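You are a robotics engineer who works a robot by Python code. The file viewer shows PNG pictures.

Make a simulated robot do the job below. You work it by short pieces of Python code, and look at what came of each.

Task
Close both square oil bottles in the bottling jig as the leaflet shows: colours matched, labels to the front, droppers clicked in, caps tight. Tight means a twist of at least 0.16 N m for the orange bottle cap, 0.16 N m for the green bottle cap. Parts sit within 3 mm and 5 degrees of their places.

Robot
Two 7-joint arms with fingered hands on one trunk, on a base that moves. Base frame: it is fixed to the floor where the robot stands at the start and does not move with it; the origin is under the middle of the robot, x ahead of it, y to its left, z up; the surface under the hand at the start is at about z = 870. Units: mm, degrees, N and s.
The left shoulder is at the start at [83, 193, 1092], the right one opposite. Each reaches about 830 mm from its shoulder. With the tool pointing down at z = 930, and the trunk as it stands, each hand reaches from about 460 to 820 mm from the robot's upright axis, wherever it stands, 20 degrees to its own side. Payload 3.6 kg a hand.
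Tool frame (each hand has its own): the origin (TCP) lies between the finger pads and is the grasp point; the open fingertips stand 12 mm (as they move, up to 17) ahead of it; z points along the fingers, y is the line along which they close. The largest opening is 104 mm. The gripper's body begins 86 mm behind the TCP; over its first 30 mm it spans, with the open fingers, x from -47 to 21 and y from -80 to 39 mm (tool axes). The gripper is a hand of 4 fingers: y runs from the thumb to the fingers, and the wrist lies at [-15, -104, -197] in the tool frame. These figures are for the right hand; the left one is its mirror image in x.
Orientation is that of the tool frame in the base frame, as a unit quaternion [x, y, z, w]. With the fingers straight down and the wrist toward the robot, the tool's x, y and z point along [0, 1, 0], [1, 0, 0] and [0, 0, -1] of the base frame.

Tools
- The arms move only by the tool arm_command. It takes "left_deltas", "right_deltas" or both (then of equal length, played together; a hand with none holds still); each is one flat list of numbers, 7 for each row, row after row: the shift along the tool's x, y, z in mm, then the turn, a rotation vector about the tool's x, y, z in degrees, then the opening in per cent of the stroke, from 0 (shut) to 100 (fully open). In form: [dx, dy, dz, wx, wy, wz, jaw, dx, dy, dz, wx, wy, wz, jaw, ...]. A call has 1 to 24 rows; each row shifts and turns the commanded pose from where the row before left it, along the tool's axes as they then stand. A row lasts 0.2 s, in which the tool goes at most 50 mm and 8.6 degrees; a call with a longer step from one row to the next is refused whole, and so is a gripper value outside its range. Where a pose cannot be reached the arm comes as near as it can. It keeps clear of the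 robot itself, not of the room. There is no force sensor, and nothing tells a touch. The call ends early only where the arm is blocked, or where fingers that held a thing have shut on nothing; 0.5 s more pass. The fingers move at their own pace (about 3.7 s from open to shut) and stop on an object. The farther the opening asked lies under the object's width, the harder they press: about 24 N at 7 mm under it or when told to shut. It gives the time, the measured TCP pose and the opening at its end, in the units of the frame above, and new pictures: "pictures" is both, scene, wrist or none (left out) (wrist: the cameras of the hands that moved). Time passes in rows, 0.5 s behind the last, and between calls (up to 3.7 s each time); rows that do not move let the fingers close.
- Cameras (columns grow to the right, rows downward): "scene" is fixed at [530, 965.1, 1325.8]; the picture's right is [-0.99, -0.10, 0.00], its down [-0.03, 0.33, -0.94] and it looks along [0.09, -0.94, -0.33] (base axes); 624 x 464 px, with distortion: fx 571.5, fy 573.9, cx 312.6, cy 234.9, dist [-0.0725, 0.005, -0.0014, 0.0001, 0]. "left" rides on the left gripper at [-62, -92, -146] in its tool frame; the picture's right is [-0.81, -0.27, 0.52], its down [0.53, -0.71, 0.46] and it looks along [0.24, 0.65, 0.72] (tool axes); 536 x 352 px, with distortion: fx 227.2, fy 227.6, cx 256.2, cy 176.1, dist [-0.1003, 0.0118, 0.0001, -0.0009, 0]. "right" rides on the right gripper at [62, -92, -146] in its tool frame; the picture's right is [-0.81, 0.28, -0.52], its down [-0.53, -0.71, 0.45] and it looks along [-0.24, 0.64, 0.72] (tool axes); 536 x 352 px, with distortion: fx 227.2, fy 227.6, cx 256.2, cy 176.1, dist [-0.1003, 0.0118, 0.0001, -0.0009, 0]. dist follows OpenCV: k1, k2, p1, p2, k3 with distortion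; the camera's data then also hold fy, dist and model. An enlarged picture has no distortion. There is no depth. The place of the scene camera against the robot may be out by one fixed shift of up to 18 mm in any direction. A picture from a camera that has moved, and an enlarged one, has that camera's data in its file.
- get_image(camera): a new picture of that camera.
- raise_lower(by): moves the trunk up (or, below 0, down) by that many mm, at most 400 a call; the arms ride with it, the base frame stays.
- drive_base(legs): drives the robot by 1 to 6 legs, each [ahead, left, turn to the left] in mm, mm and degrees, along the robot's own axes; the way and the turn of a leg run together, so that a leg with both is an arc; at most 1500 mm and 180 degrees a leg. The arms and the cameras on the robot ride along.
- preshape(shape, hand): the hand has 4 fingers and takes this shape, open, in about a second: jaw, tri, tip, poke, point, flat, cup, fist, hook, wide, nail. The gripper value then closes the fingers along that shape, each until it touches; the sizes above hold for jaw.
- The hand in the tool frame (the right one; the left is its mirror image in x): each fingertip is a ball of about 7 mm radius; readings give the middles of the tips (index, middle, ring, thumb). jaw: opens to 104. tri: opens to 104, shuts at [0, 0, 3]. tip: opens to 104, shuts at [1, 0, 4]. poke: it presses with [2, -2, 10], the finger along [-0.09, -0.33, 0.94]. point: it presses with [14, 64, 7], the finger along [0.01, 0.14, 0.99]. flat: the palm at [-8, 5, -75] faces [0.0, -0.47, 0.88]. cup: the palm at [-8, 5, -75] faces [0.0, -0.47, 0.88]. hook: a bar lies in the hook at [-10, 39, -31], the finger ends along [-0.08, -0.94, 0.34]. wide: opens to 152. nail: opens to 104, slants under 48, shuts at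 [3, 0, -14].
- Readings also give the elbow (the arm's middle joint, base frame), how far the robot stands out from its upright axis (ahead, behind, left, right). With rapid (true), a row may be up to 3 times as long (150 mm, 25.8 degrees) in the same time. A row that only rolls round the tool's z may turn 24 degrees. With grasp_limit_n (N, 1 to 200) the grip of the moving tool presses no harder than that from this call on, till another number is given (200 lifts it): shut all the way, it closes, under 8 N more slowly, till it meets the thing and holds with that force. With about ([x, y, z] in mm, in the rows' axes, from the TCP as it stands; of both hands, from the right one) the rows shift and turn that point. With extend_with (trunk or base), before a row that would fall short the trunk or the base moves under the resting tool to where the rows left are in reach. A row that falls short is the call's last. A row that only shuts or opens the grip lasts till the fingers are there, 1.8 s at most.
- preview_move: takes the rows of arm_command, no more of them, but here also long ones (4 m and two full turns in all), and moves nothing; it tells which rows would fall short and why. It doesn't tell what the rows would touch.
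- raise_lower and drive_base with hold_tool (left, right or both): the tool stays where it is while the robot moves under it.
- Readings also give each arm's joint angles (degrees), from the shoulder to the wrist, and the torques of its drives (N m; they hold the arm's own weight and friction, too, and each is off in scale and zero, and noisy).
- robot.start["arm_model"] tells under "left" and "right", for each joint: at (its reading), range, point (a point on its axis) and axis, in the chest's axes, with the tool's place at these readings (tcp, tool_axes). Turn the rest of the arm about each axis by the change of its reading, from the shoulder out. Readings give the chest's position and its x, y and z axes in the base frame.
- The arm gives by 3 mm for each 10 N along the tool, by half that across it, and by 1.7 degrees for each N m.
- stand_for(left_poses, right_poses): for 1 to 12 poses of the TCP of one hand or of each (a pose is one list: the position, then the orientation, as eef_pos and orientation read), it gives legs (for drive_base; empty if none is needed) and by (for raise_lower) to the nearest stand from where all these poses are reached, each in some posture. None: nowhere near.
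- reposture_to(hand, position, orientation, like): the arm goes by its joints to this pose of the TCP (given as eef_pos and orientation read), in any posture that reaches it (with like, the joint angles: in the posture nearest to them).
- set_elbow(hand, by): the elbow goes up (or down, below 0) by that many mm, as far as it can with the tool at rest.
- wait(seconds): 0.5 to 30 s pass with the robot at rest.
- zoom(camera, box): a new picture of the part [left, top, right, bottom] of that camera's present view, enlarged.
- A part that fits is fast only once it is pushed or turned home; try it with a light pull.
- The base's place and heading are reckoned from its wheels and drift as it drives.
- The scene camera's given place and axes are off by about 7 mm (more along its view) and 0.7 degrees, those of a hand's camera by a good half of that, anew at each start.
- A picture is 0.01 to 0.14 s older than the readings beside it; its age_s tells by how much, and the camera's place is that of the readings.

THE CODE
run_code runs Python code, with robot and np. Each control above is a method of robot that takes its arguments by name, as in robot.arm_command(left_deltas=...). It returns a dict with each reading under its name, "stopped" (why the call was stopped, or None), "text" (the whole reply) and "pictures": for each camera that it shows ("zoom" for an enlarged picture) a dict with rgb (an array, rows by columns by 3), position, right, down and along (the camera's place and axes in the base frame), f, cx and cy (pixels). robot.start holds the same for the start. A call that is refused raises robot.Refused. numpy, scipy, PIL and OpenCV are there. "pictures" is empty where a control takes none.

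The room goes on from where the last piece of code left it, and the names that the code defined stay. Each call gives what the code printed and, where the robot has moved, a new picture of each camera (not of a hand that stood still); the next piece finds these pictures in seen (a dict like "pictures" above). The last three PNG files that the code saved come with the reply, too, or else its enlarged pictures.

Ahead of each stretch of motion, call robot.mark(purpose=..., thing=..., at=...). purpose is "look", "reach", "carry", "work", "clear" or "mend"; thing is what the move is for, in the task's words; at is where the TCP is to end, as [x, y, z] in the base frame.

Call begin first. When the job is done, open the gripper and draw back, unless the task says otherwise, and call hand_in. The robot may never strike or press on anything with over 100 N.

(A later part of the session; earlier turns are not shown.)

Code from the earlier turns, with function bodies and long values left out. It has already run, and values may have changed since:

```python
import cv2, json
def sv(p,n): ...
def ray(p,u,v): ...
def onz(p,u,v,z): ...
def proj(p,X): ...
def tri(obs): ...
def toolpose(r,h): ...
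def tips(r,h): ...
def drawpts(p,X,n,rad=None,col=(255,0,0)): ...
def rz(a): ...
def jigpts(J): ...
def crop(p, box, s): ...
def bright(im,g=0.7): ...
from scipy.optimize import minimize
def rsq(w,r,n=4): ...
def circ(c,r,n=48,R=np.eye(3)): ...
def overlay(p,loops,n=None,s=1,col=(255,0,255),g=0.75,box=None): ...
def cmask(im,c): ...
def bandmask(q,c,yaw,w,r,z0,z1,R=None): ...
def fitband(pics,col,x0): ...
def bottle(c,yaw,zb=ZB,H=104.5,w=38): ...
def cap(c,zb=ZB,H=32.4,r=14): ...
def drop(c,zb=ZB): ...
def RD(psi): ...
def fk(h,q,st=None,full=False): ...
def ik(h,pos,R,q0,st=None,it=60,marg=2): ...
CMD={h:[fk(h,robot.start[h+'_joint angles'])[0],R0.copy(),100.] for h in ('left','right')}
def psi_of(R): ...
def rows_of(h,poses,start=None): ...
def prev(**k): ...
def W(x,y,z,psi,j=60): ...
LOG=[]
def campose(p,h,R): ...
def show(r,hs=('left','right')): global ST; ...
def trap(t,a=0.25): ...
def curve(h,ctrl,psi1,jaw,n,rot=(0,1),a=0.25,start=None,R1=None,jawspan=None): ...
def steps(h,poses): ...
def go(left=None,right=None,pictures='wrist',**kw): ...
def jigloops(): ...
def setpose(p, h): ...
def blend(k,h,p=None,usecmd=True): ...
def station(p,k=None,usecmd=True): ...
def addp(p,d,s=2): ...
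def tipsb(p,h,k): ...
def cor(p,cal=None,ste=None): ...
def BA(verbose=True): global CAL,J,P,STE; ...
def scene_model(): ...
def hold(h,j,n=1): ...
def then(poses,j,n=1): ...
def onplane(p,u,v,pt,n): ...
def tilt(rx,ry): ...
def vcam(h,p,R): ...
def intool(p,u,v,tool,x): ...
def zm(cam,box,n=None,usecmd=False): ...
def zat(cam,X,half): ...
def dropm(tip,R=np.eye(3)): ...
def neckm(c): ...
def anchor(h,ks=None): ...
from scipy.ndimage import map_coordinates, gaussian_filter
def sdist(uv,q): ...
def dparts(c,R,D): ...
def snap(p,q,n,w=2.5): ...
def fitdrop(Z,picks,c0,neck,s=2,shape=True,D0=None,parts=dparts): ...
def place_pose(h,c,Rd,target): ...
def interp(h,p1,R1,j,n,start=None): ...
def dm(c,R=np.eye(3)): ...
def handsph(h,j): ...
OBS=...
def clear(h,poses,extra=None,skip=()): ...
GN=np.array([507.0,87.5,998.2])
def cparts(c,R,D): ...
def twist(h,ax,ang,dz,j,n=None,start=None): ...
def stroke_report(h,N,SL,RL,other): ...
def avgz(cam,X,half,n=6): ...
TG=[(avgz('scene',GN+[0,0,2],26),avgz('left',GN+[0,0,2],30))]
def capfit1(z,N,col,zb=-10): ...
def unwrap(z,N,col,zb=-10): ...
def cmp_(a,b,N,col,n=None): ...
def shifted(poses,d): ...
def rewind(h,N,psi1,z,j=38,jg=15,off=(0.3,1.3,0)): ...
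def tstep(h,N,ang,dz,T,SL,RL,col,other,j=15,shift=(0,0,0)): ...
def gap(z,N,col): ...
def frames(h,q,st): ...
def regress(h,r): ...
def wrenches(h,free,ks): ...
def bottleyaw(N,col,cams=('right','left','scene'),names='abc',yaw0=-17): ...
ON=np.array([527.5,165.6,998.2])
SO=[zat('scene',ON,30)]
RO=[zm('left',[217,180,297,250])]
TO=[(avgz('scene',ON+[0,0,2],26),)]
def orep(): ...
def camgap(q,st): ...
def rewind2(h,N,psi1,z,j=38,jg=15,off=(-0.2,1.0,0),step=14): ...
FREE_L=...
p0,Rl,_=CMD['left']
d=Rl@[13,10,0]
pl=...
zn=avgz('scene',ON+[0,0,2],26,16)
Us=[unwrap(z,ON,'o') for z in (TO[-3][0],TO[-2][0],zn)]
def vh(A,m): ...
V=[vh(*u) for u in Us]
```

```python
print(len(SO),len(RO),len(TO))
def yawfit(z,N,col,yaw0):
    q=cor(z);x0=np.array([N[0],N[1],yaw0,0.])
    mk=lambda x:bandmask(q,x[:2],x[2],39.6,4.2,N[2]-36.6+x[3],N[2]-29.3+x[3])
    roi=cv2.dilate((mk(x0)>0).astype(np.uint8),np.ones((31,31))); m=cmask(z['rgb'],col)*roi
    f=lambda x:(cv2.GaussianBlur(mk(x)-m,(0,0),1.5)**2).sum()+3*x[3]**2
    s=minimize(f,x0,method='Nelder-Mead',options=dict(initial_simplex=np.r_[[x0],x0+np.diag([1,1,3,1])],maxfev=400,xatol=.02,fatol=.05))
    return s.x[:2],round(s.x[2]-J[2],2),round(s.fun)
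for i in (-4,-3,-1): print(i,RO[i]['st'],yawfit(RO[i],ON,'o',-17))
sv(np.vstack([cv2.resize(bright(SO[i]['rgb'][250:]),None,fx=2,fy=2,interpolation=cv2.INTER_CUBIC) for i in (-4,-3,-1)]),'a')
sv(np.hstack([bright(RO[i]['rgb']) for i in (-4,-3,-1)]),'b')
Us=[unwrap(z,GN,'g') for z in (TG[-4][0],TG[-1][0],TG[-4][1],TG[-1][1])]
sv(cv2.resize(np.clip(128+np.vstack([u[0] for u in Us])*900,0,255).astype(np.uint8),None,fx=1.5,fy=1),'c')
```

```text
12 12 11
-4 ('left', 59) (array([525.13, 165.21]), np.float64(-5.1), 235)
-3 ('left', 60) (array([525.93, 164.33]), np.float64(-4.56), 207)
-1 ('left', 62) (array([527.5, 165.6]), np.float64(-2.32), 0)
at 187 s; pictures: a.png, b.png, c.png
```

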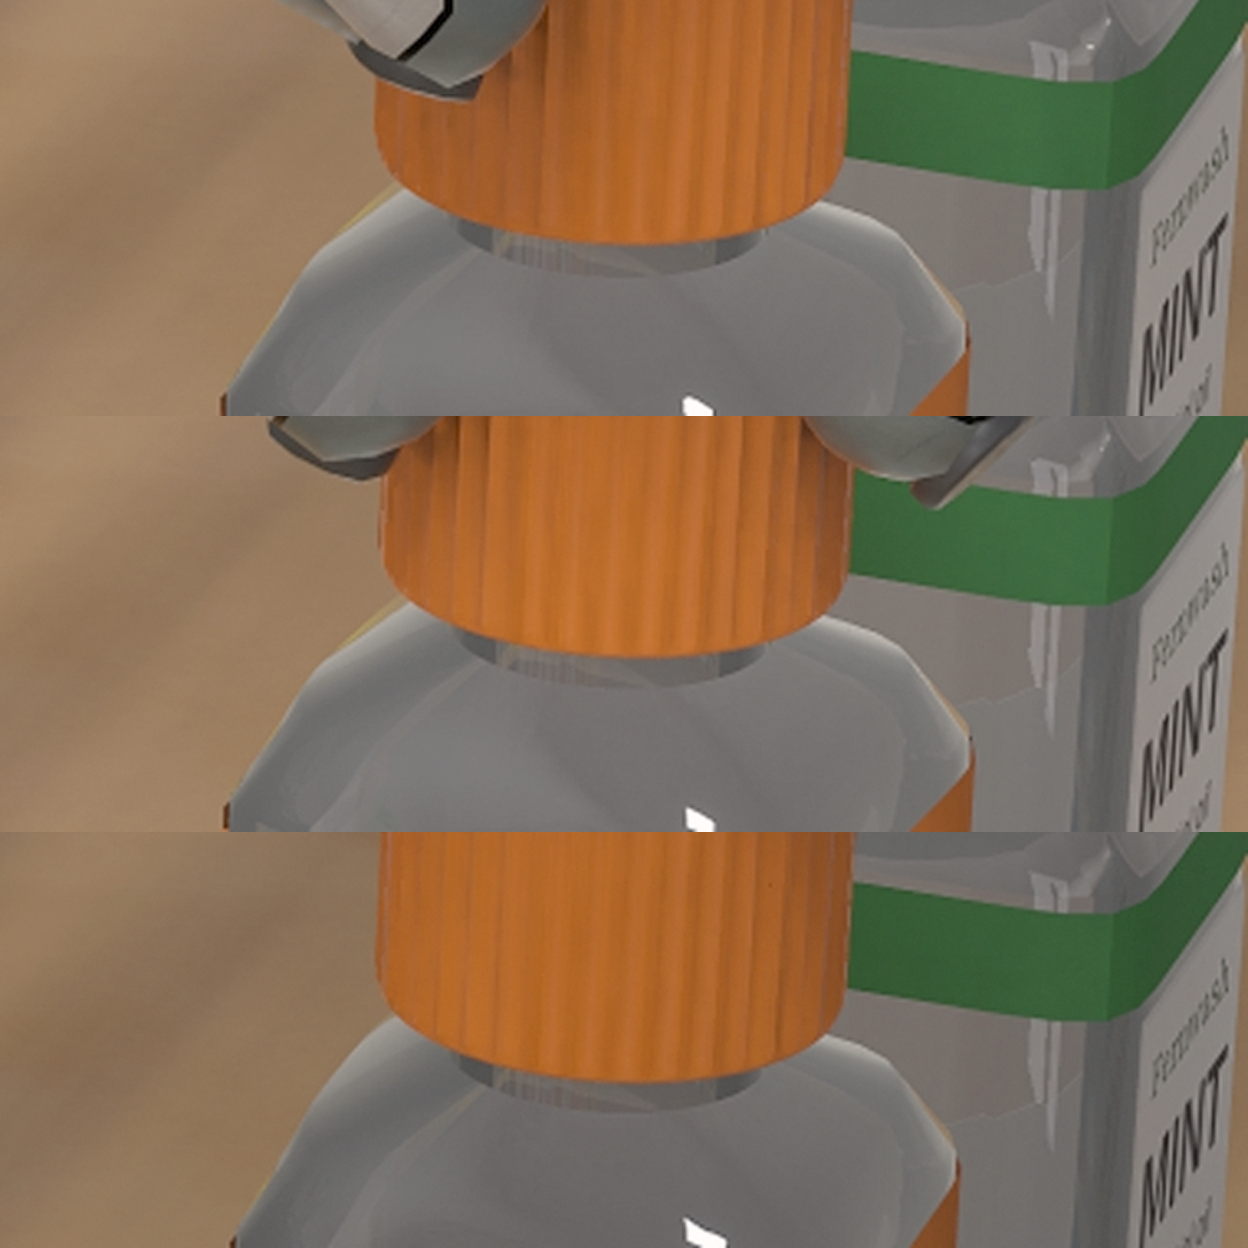

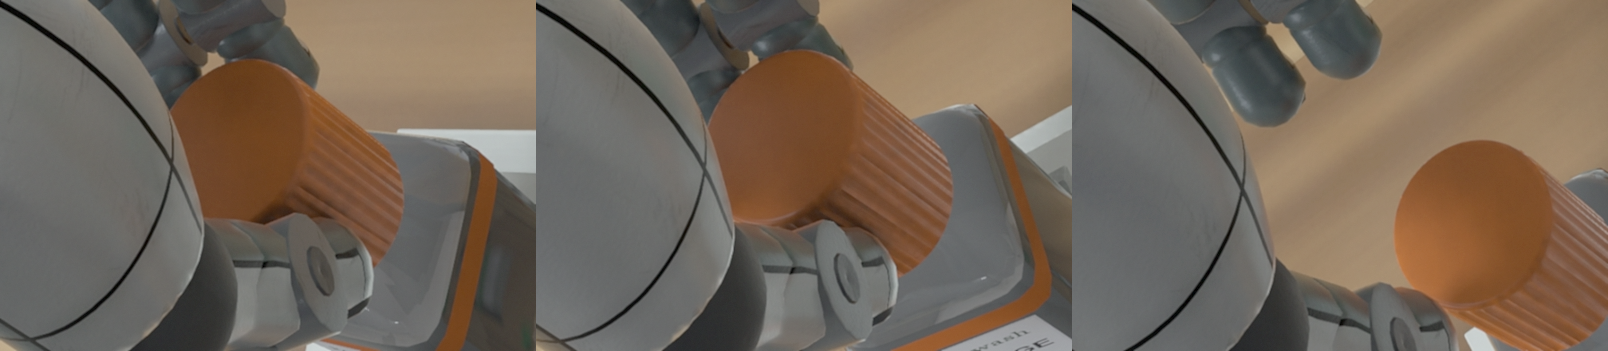

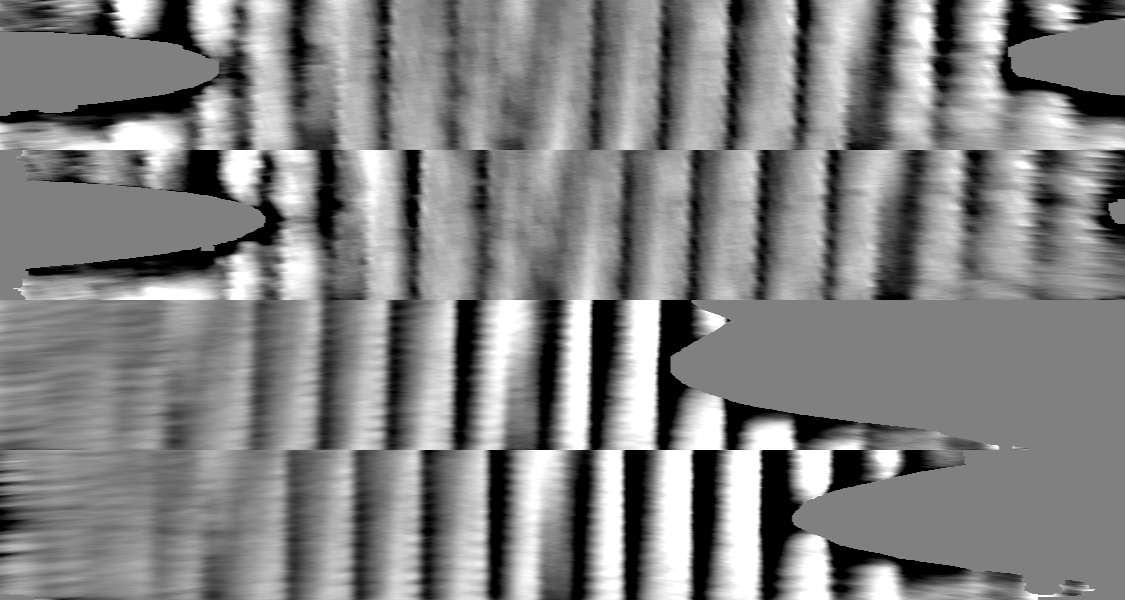

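```python
pg=np.r_[ON[:2],1006]-RD(0)@[1.2,1.0,0]
robot.mark(purpose='mend',thing='orange bottle cap',at=pg.round(1).tolist())
OBS['onoz']=(ON,15,1018)
pl=curve('left',[pg+[0,0,32],pg+[0,0,25],pg],0,40,6)
print(clear('left',pl))
r=go(left=then(pl,15));orep()
cmp_(TO[-2],TO[-1],ON,'o')
Zb=bottleyaw(ON,'o',('scene',),'e',-15)
if not r['stopped'] and 19<r['left_gripper_width']<27:
    r=go(left=twist('left',ON,-23,-0.2,15));orep()
    cmp_(TO[-2],TO[-1],ON,'o','d')
    Zb=bottleyaw(ON,'o',('scene',),'e',-19)
    sv(np.hstack([overlay(z,[]) for z in RO[-2:]]),'f')
FREE_L+=[62]
wrenches('left',FREE_L,range(58,len(LOG)))
```

```text
{'gbody': 51.4, 'gnoz': 52.9, 'obody': 22.1, 'onoz': 4.4, 'ring1': 180.2, 'ring2': 236.5, 'jig': 75.7}
t 190.2 stopped None chest [66.6, -0.1, 1103.9] base [0.3, -1.6, 0.2]
left cmd [ 526.5  164.4 1006. ] 0.0 | meas-cmd [-0.5 -0.2 -1.2] rot [ 0.24  0.08 -0.16] w 23.2
   fk-cmd [ 0.48 -0.64  0.1 ] cam-cmd [-1.13 -0.64 -0.07]
   tips [[-7.4, 18.1, 3.9], [9.6, 18.0, 2.5], [25.0, -6.9, -60.7], [-1.4, -18.4, 1.6]]
   q [150.2, 53.2, -101.0, 118.5, 75.6, -76.5, 67.4] tau [9.79, -1.82, 9.04, -2.96, -0.4, 0.2, -0.09] elbow [273.9, 424.4, 1182.0]
gaps [8.15, 7.12, 6.02, 6.07, 4.31, 4.32, 2.95, 2.76, 2.25, 2.17, 2.1, 2.16]
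scene ribs [(-3.8, 0.46), (5.2, 0.38), (14.2, 0.32), (73.0, 0.21)]
scene stains [(28.8, 0.04), (45.4, 0.04), (9.0, 0.03), (3.6, 0.03)]
scene centre [527.72 165.05] yaw to jig 4.1 dz 0.1 err 115
t 191.4 stopped None chest [66.2, -1.4, 1103.2] base [0.3, -1.6, 0.2]
left cmd [ 526.11  164.89 1005.8 ] -23.0 | meas-cmd [-0.11 -0.09  0.2 ] rot [0.25 0.03 0.57] w 22.0
   fk-cmd [ 0.62 -1.43  0.52] cam-cmd [-0.2   0.47 -0.36]
   tips [[-7.4, 18.1, 3.9], [10.1, 16.9, 2.9], [26.6, -4.8, -66.9], [-5.5, -17.6, 1.9]]
   q [148.2, 58.1, -99.3, 115.2, 85.1, -65.3, 38.0] tau [9.33, -3.82, 10.22, -1.82, 0.03, 1.11, -0.14] elbow [256.5, 443.4, 1168.8]
gaps [8.15, 7.12, 6.02, 6.07, 4.31, 4.32, 2.95, 2.76, 2.25, 2.17, 2.1, 2.16, 2.15]
scene ribs [(18.2, 0.71), (9.2, 0.61), (27.4, 0.49), (0.0, 0.37)]
scene stains [(18.6, 0.41), (27.8, 0.23), (2.8, 0.13), (-8.6, 0.08)]
scene centre [527.16 165.87] yaw to jig -4.5 dz 0.7 err 117
resid sd [0.48 0.46 0.3  0.29 0.05 0.06 0.03]
58 180.5 psi 100 F [ 0.2 -0.1 -0.1] M [0.04 0.05 0.06] sd Mz 0.08 yaw lag 0.04 thumb x 0.2
59 183.1 psi 18 F [ 0.7 -2.6  0.1] M [ 0.04 -0.01 -0.11] sd Mz 0.08 yaw lag 0.31 thumb x -3.1
60 184.6 psi -14 F [-0.7 -7.8  0.2] M [ 0.16 -0.12 -0.33] sd Mz 0.08 yaw lag 0.76 thumb x -1.5
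61 185.4 psi -22 F [-5.7 -6.4 -3.4] M [ 0.18 -0.14  0.03] sd Mz 0.08 yaw lag 0.11 thumb x 8.6
62 187.5 psi -22 F [ 0.5 -0.5 -0.5] M [ 0.03  0.04 -0.02] sd Mz 0.08 yaw lag 0.05 thumb x -1.3
63 190.2 psi 0 F [-0.1  0.4  0.1] M [-0.04  0.07 -0.08] sd Mz 0.08 yaw lag -0.16 thumb x -1.4
64 191.4 psi -23 F [ 0.2 -2.9  0.5] M [ 0.02  0.03 -0.26] sd Mz 0.08 yaw lag 0.41 thumb x -5.5
at 191 s; pictures: scene, left, d.png, e.png, f.png
```

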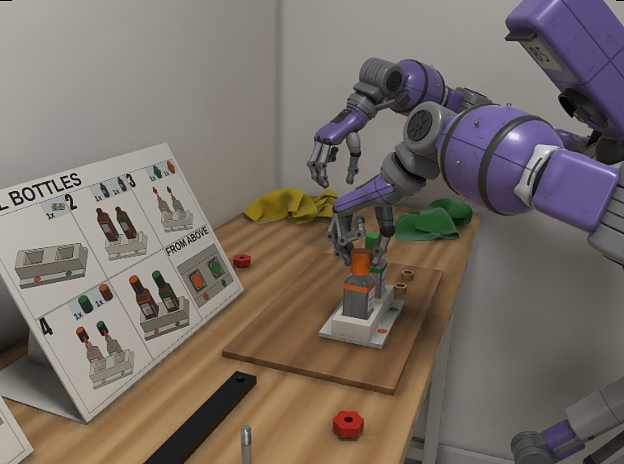

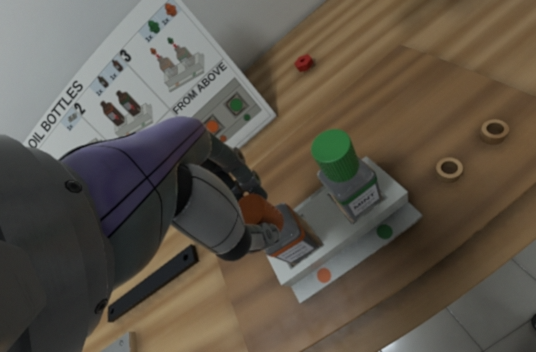

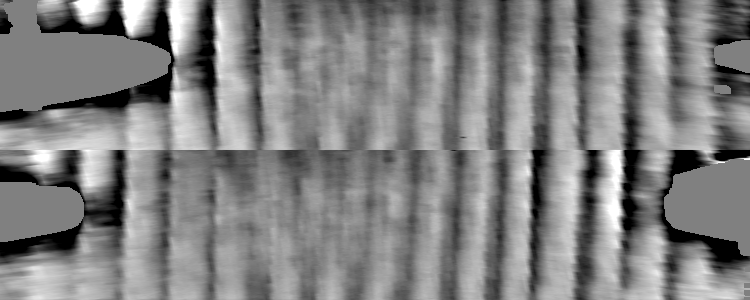

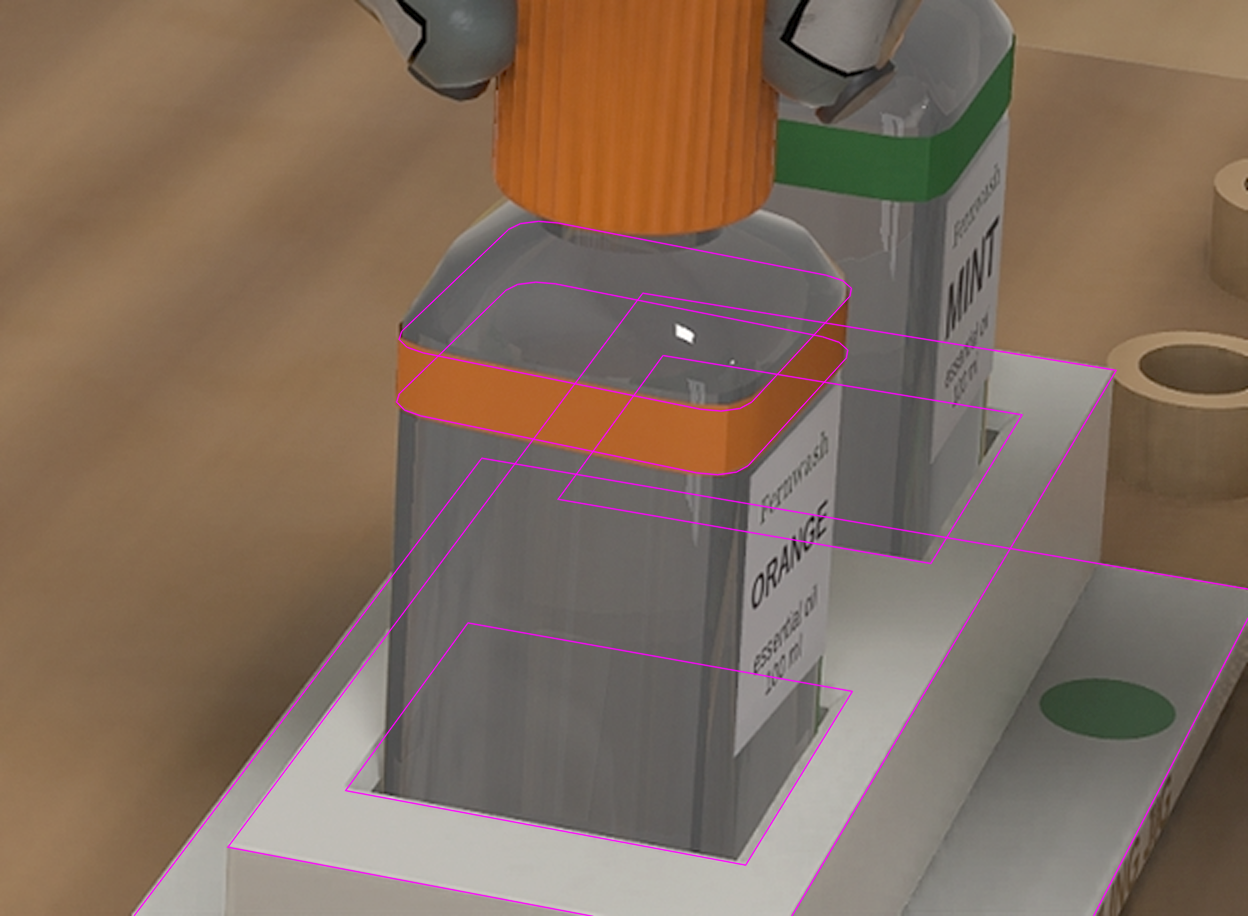

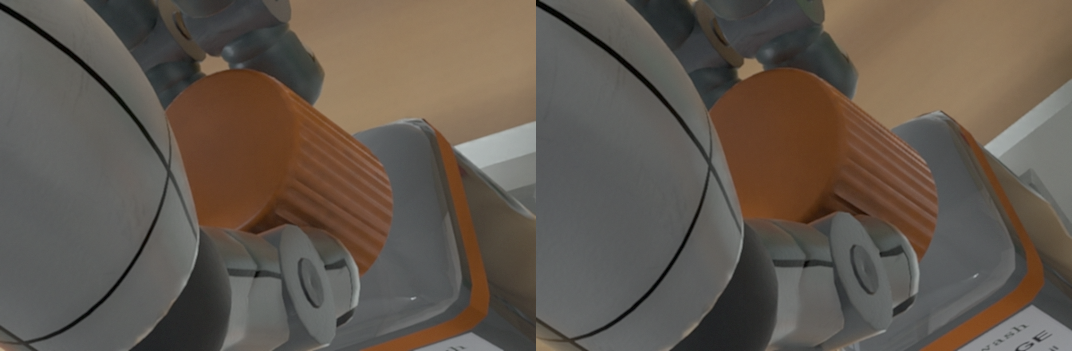

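```python
r=go(left=twist('left',ON,-5.5,0,15));orep()
cmp_(TO[-2],TO[-1],ON,'o','d')
Zb=bottleyaw(ON,'o',('scene',),'e',-19)
sv(np.hstack([overlay(z,[]) for z in RO[-2:]]),'f')
wrenches('left',FREE_L,range(62,len(LOG)))
```

```text
t 192.3 stopped None chest [66.3, -1.4, 1103.2] base [0.3, -1.6, 0.2]
left cmd [ 526.05  165.02 1005.8 ] -28.5 | meas-cmd [-0.55 -0.12  0.1 ] rot [ 0.12 -0.2   0.6 ] w 22.0
   fk-cmd [ 0.48 -1.79  1.06] cam-cmd [-0.53  0.63 -0.2 ]
   tips [[-8.8, 17.8, 4.2], [11.9, 17.3, 3.6], [26.6, -4.8, -66.9], [-5.0, -17.2, 1.2]]
   q [147.1, 58.9, -98.2, 114.1, 88.1, -63.6, 30.6] tau [9.29, -3.45, 9.63, -0.77, 0.19, 0.96, -0.16] elbow [253.2, 448.5, 1164.0]
gaps [8.15, 7.12, 6.02, 6.07, 4.31, 4.32, 2.95, 2.76, 2.25, 2.17, 2.1, 2.16, 2.15, 2.13]
scene ribs [(0.4, 0.83), (9.4, 0.63), (-8.6, 0.43), (18.6, 0.41)]
scene stains [(-0.6, 0.32), (1.4, 0.3), (5.0, 0.27), (-8.6, 0.16)]
scene centre [527.2  165.82] yaw to jig -4.8 dz 0.6 err 120
resid sd [0.48 0.46 0.3  0.29 0.05 0.06 0.03]
62 187.5 psi -22 F [ 0.5 -0.5 -0.5] M [ 0.03  0.04 -0.02] sd Mz 0.08 yaw lag 0.05 thumb x -1.3
63 190.2 psi 0 F [-0.1  0.4  0.1] M [-0.04  0.07 -0.08] sd Mz 0.08 yaw lag -0.16 thumb x -1.4
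64 191.4 psi -23 F [ 0.2 -2.9  0.5] M [ 0.02  0.03 -0.26] sd Mz 0.08 yaw lag 0.41 thumb x -5.5
65 192.3 psi -28 F [-0.8 -3.  -0.6] M [ 0.06 -0.1  -0.22] sd Mz 0.08 yaw lag 0.61 thumb x -5.0
at 192 s; pictures: scene, left, d.png, e.png, f.png
```

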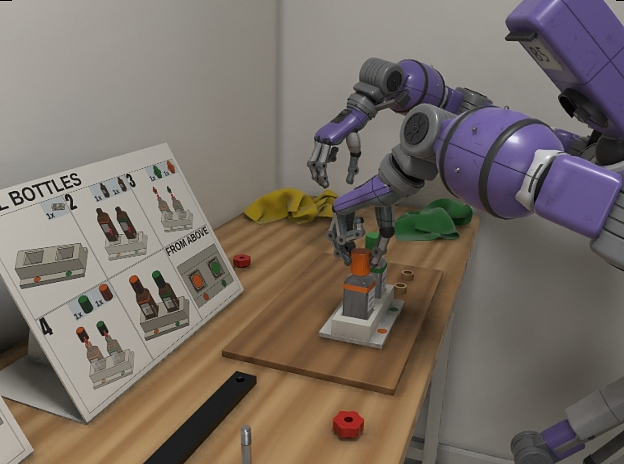

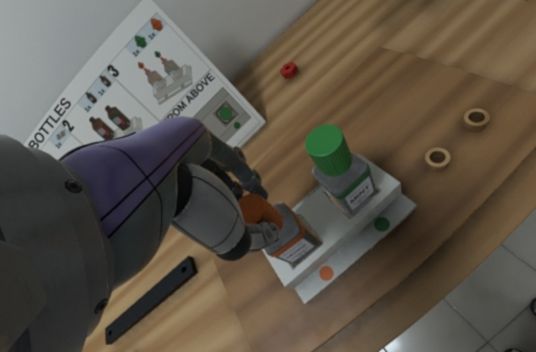

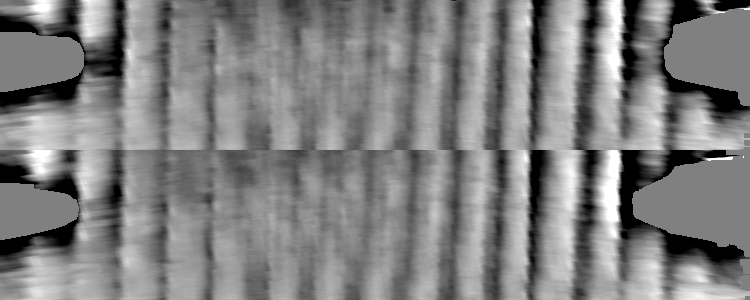

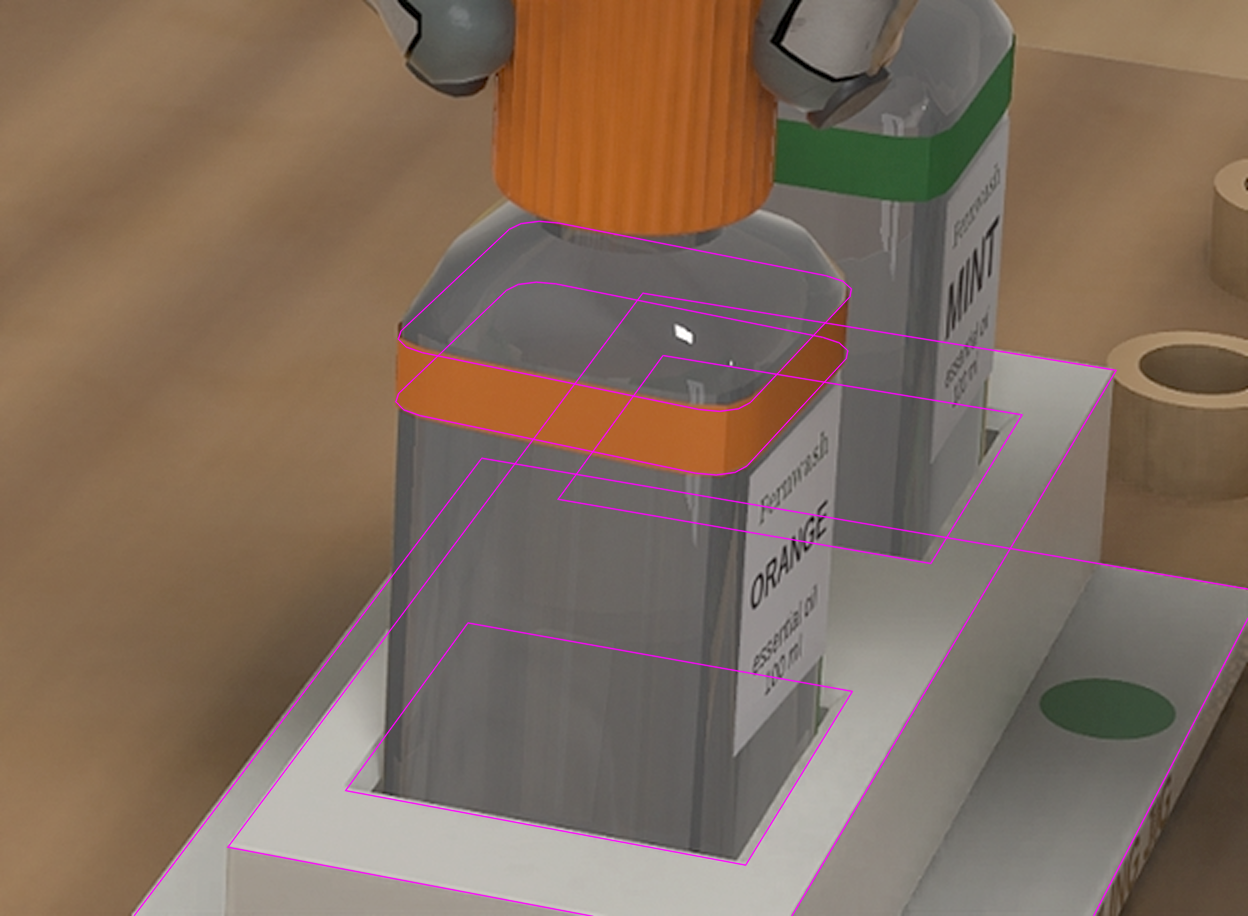

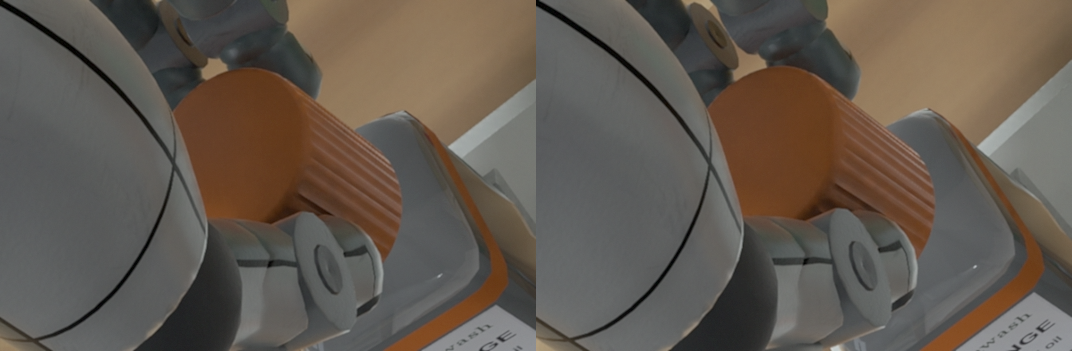

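```python
robot.mark(purpose='work',thing='orange bottle',at=CMD['left'][0].round(1).tolist())
r=go(left=twist('left',ON,11,0.2,15,n=4),grasp_limit_n=6);orep()
cmp_(TO[-2],TO[-1],ON,'o','d')
Zb=bottleyaw(ON,'o',('scene','left'),'ef',-17)
wrenches('left',FREE_L,range(64,len(LOG)))
```

```text
t 193.5 stopped None chest [66.1, -1.7, 1103.2] base [0.3, -1.6, 0.2]
left cmd [ 526.19  164.76 1006.  ] -17.5 | meas-cmd [-0.19 -0.46 -0.2 ] rot [ 0.11 -0.35  0.41] w 23.7
   fk-cmd [ 0.1  -2.28  0.11] cam-cmd [-0.65 -0.64  0.2 ]
   tips [[-8.8, 17.8, 4.2], [9.1, 18.7, 4.0], [26.6, -4.8, -66.9], [0.5, -19.6, 2.7]]
   q [148.0, 57.5, -98.8, 116.8, 81.4, -67.8, 46.0] tau [9.01, -3.29, 8.71, -1.88, -0.15, 0.41, -0.16] elbow [258.6, 440.2, 1170.0]
gaps [8.15, 7.12, 6.02, 6.07, 4.31, 4.32, 2.95, 2.76, 2.25, 2.17, 2.1, 2.16, 2.15, 2.13, 2.16]
scene ribs [(0.0, 0.89), (-9.0, 0.54), (9.0, 0.49), (18.2, 0.33)]
scene stains [(-0.8, 0.37), (-7.8, 0.13), (9.6, 0.12), (17.0, 0.11)]
scene centre [527.3  166.07] yaw to jig -4.7 dz 0.6 err 111
left centre [525.95 164.08] yaw to jig -4.7 dz 1.4 err 167
resid sd [0.48 0.46 0.3  0.29 0.05 0.06 0.03]
64 191.4 psi -23 F [ 0.2 -2.9  0.5] M [ 0.02  0.03 -0.26] sd Mz 0.08 yaw lag 0.41 thumb x -5.5
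65 192.3 psi -28 F [-0.8 -3.  -0.6] M [ 0.06 -0.1  -0.22] sd Mz 0.08 yaw lag 0.61 thumb x -5.0
66 193.5 psi -18 F [-0.2 -1.  -1.7] M [ 0.1  -0.01 -0.11] sd Mz 0.08 yaw lag 0.4 thumb x 0.5
at 194 s; pictures: scene, left, d.png, e.png, f.png
```

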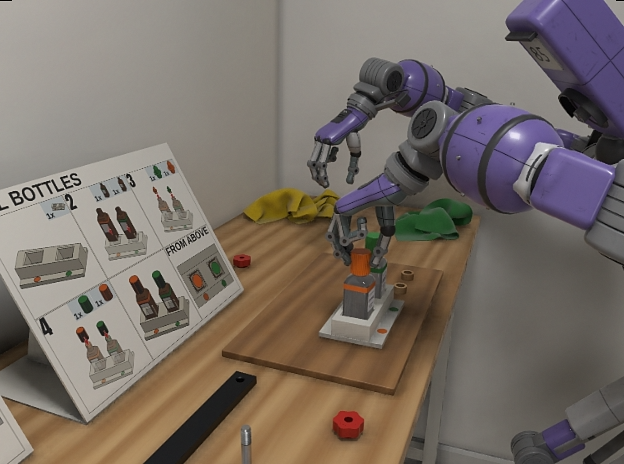

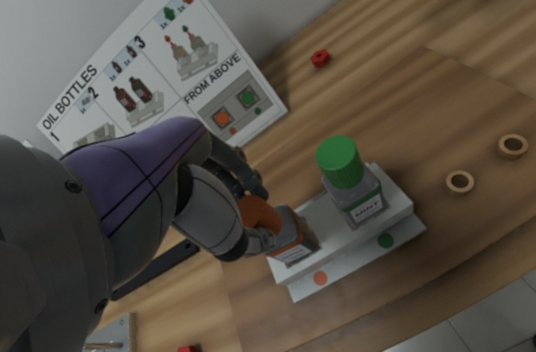

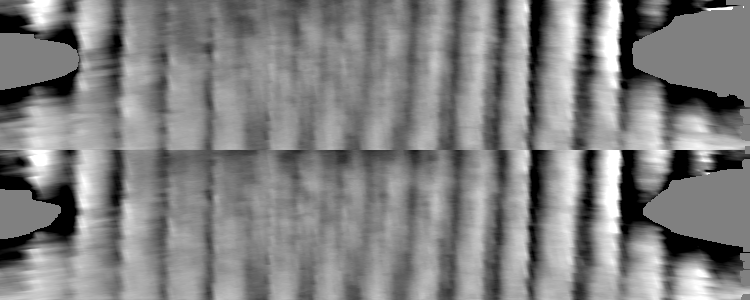

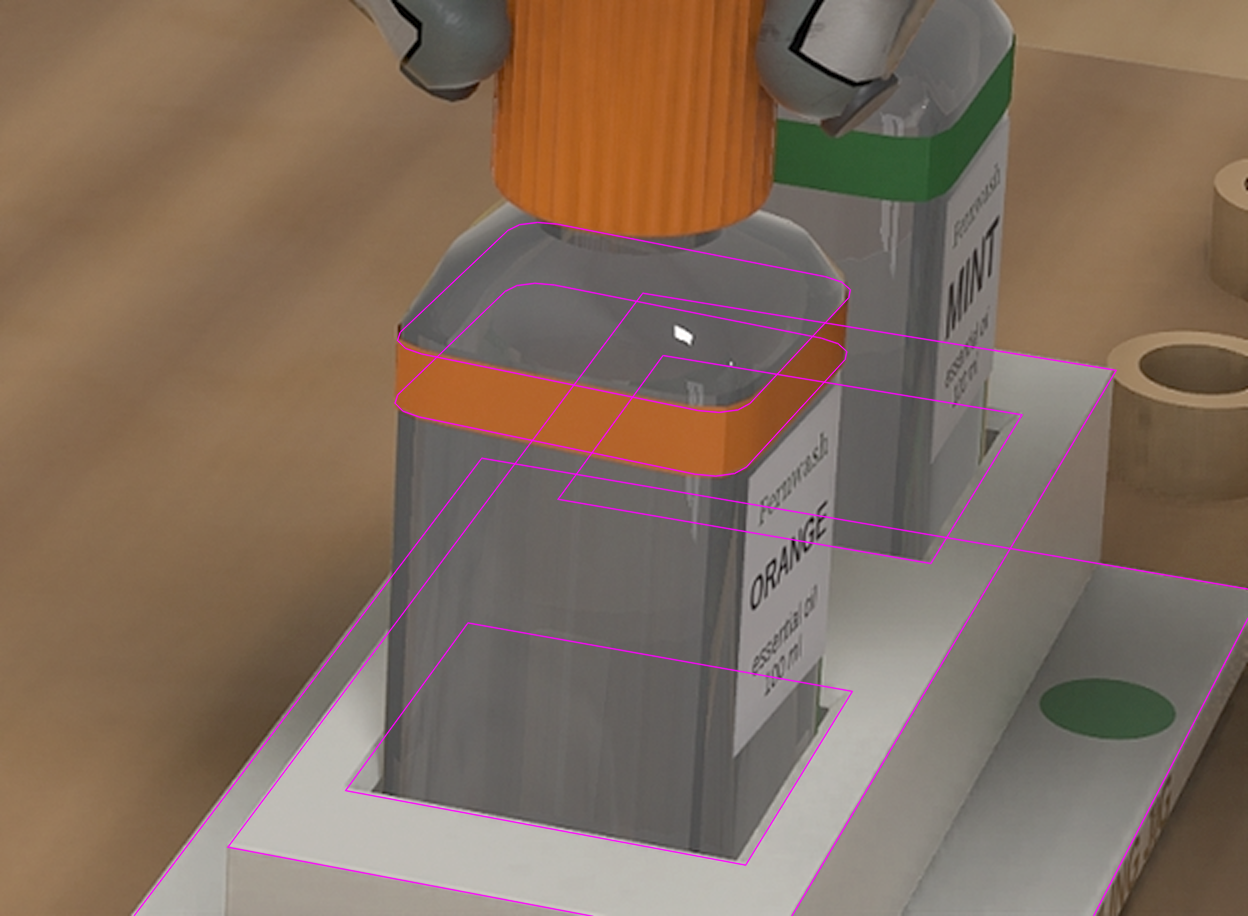

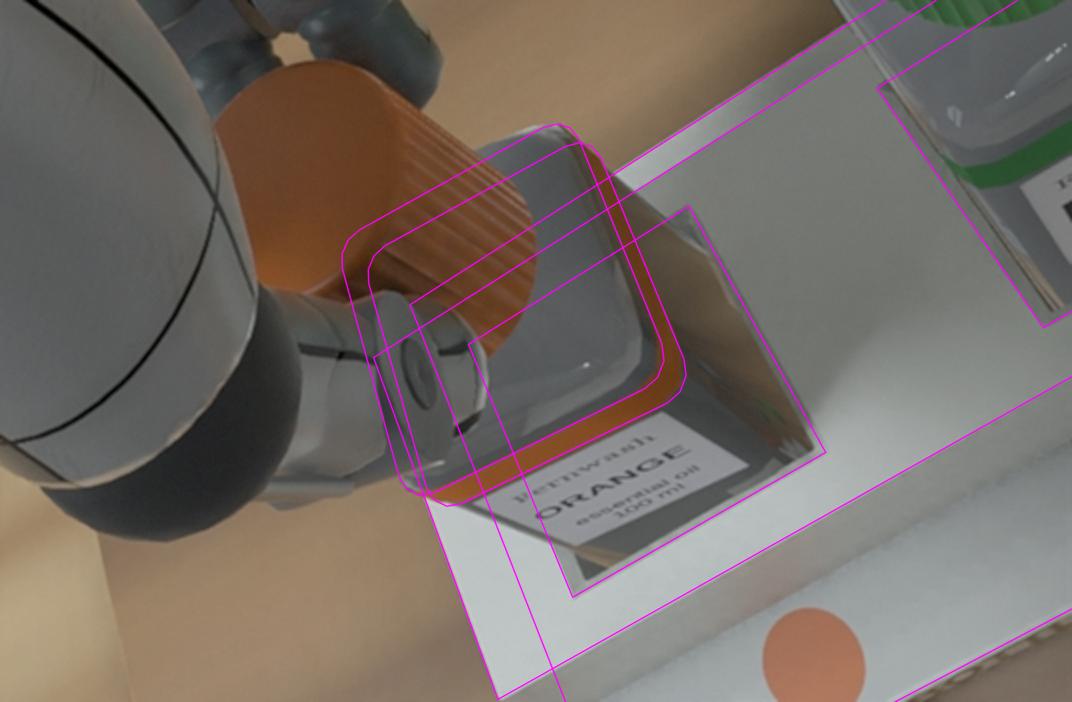

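```python
r=go(left=shifted(twist('left',ON,6,0.3,15,n=3),[0,0.7,0]));orep()
cmp_(TO[-2],TO[-1],ON,'o','d')
Zb=bottleyaw(ON,'o',('scene','left'),'ef',-15)
wrenches('left',FREE_L,range(66,len(LOG)))
```

```text
t 194.6 stopped None chest [66.3, -1.9, 1103.3] base [0.3, -1.6, 0.2]
left cmd [ 526.28  165.32 1006.3 ] -11.5 | meas-cmd [-0.58 -1.12 -0.4 ] rot [-0.02 -0.16 -0.11] w 25.7
   fk-cmd [-0.14 -3.1   0.05] cam-cmd [-1.08 -2.64 -0.62]
   tips [[-8.9, 18.7, 2.9], [9.1, 18.7, 4.0], [26.6, -4.8, -66.9], [0.8, -19.3, 2.1]]
   q [149.9, 56.3, -100.8, 117.8, 79.2, -69.8, 53.6] tau [9.22, -2.53, 8.96, -3.22, -0.47, 0.05, -0.11] elbow [262.3, 436.7, 1173.3]
gaps [8.15, 7.12, 6.02, 6.07, 4.31, 4.32, 2.95, 2.76, 2.25, 2.17, 2.1, 2.16, 2.15, 2.13, 2.16, 2.09]
scene ribs [(1.2, 0.83), (-7.6, 0.64), (10.2, 0.39), (19.2, 0.3)]
scene stains [(0.4, 0.35), (-6.6, 0.26), (16.6, 0.11), (18.8, 0.11)]
scene centre [527.35 166.57] yaw to jig -4.3 dz 0.6 err 96
left centre [526.93 164.34] yaw to jig -4.5 dz -0.5 err 139
resid sd [0.48 0.46 0.3  0.29 0.05 0.06 0.03]
66 193.5 psi -18 F [-0.2 -1.  -1.7] M [ 0.1  -0.01 -0.11] sd Mz 0.08 yaw lag 0.4 thumb x 0.5
67 194.6 psi -12 F [ 0.3  1.1 -0.3] M [ 0.05  0.09 -0.01] sd Mz 0.08 yaw lag -0.01 thumb x 0.8
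at 195 s; pictures: scene, left, d.png, e.png, f.png
```

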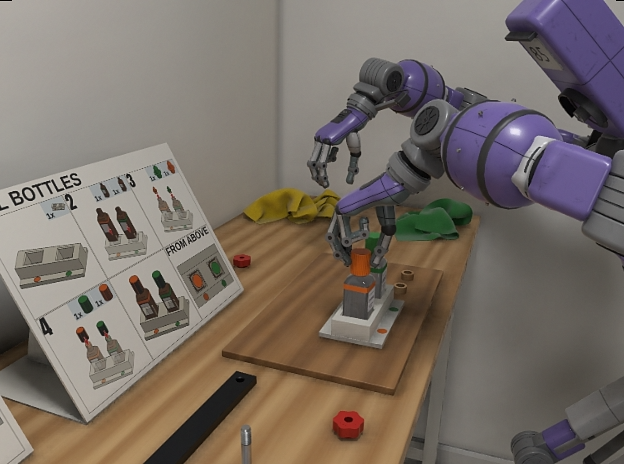

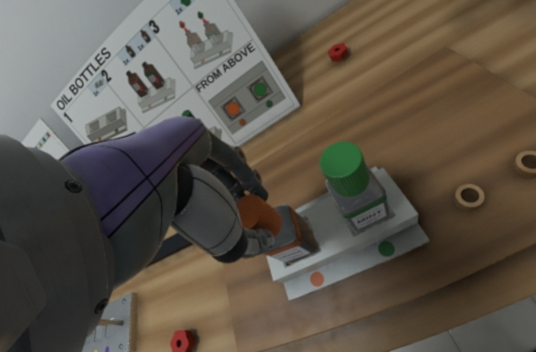

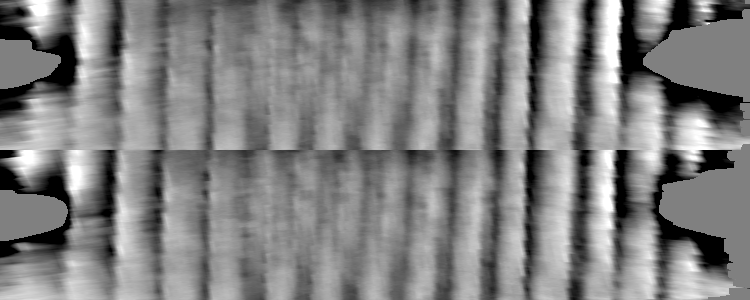

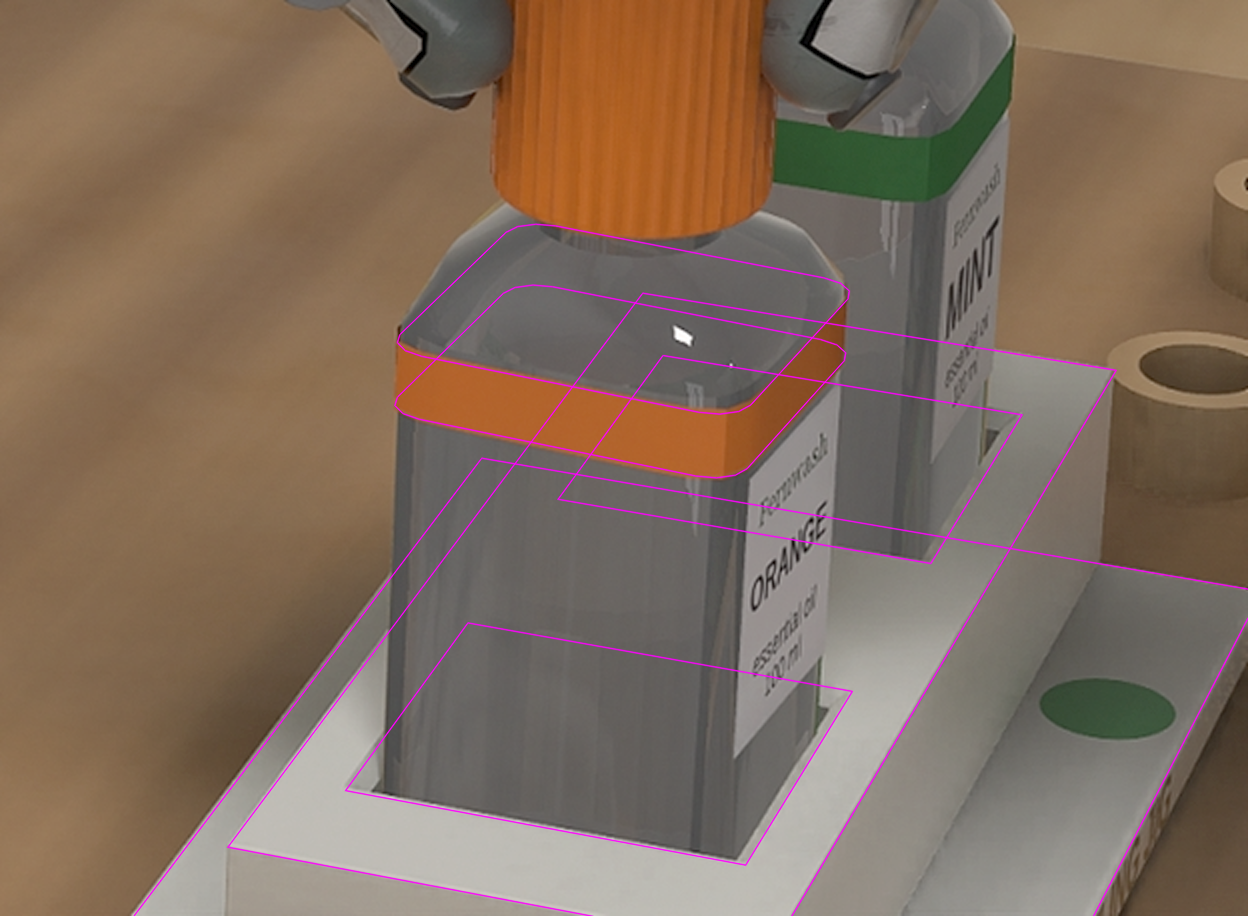

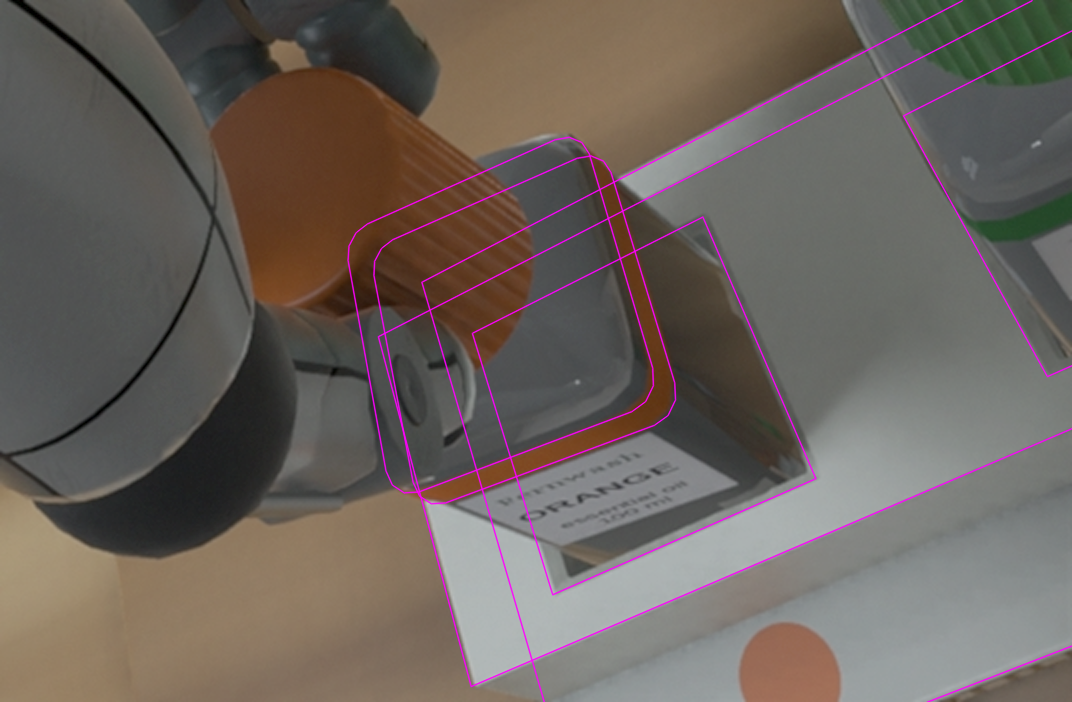

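```python
r=go(left=shifted(twist('left',ON,5,0,15,n=2),[0,-0.7,0]));orep()
cmp_(TO[-2],TO[-1],ON,'o','d')
Zb=bottleyaw(ON,'o',('scene','left'),'ef',-15)
wrenches('left',FREE_L,range(66,len(LOG)))
```

```text
t 195.3 stopped None chest [66.2, -1.8, 1103.3] base [0.3, -1.6, 0.2]
left cmd [ 526.31  164.52 1006.3 ] -6.5 | meas-cmd [ 0.09 -1.72 -0.  ] rot [-0.09 -0.24 -0.15] w 24.5
   fk-cmd [ 0.1  -2.66  0.15] cam-cmd [-0.95 -1.23 -1.07]
   tips [[-8.9, 18.7, 2.9], [9.1, 18.7, 4.0], [26.6, -4.8, -66.9], [1.9, -20.1, 2.8]]
   q [150.2, 55.1, -101.0, 118.4, 77.2, -72.4, 59.9] tau [9.86, -2.79, 8.8, -2.64, -0.37, 0.22, -0.03] elbow [267.8, 433.0, 1179.6]
gaps [8.15, 7.12, 6.02, 6.07, 4.31, 4.32, 2.95, 2.76, 2.25, 2.17, 2.1, 2.16, 2.15, 2.13, 2.16, 2.09, 2.1]
scene ribs [(-4.8, 0.76), (4.6, 0.46), (13.6, 0.37), (22.6, 0.26)]
scene stains [(-6.4, 0.35), (10.0, 0.11), (16.6, 0.1), (7.2, 0.1)]
scene centre [527.16 166.19] yaw to jig -2.7 dz 0.4 err 97
left centre [526.56 164.35] yaw to jig -2.5 dz 0.5 err 153
resid sd [0.48 0.46 0.3  0.29 0.05 0.06 0.03]
66 193.5 psi -18 F [-0.2 -1.  -1.7] M [ 0.1  -0.01 -0.11] sd Mz 0.08 yaw lag 0.4 thumb x 0.5
67 194.6 psi -12 F [ 0.3  1.1 -0.3] M [ 0.05  0.09 -0.01] sd Mz 0.08 yaw lag -0.01 thumb x 0.8
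68 195.3 psi -6 F [-0.1 -0.3 -0.4] M [0.07 0.02 0.06] sd Mz 0.08 yaw lag -0.12 thumb x 1.9
at 195 s; pictures: scene, left, d.png, e.png, f.png
```

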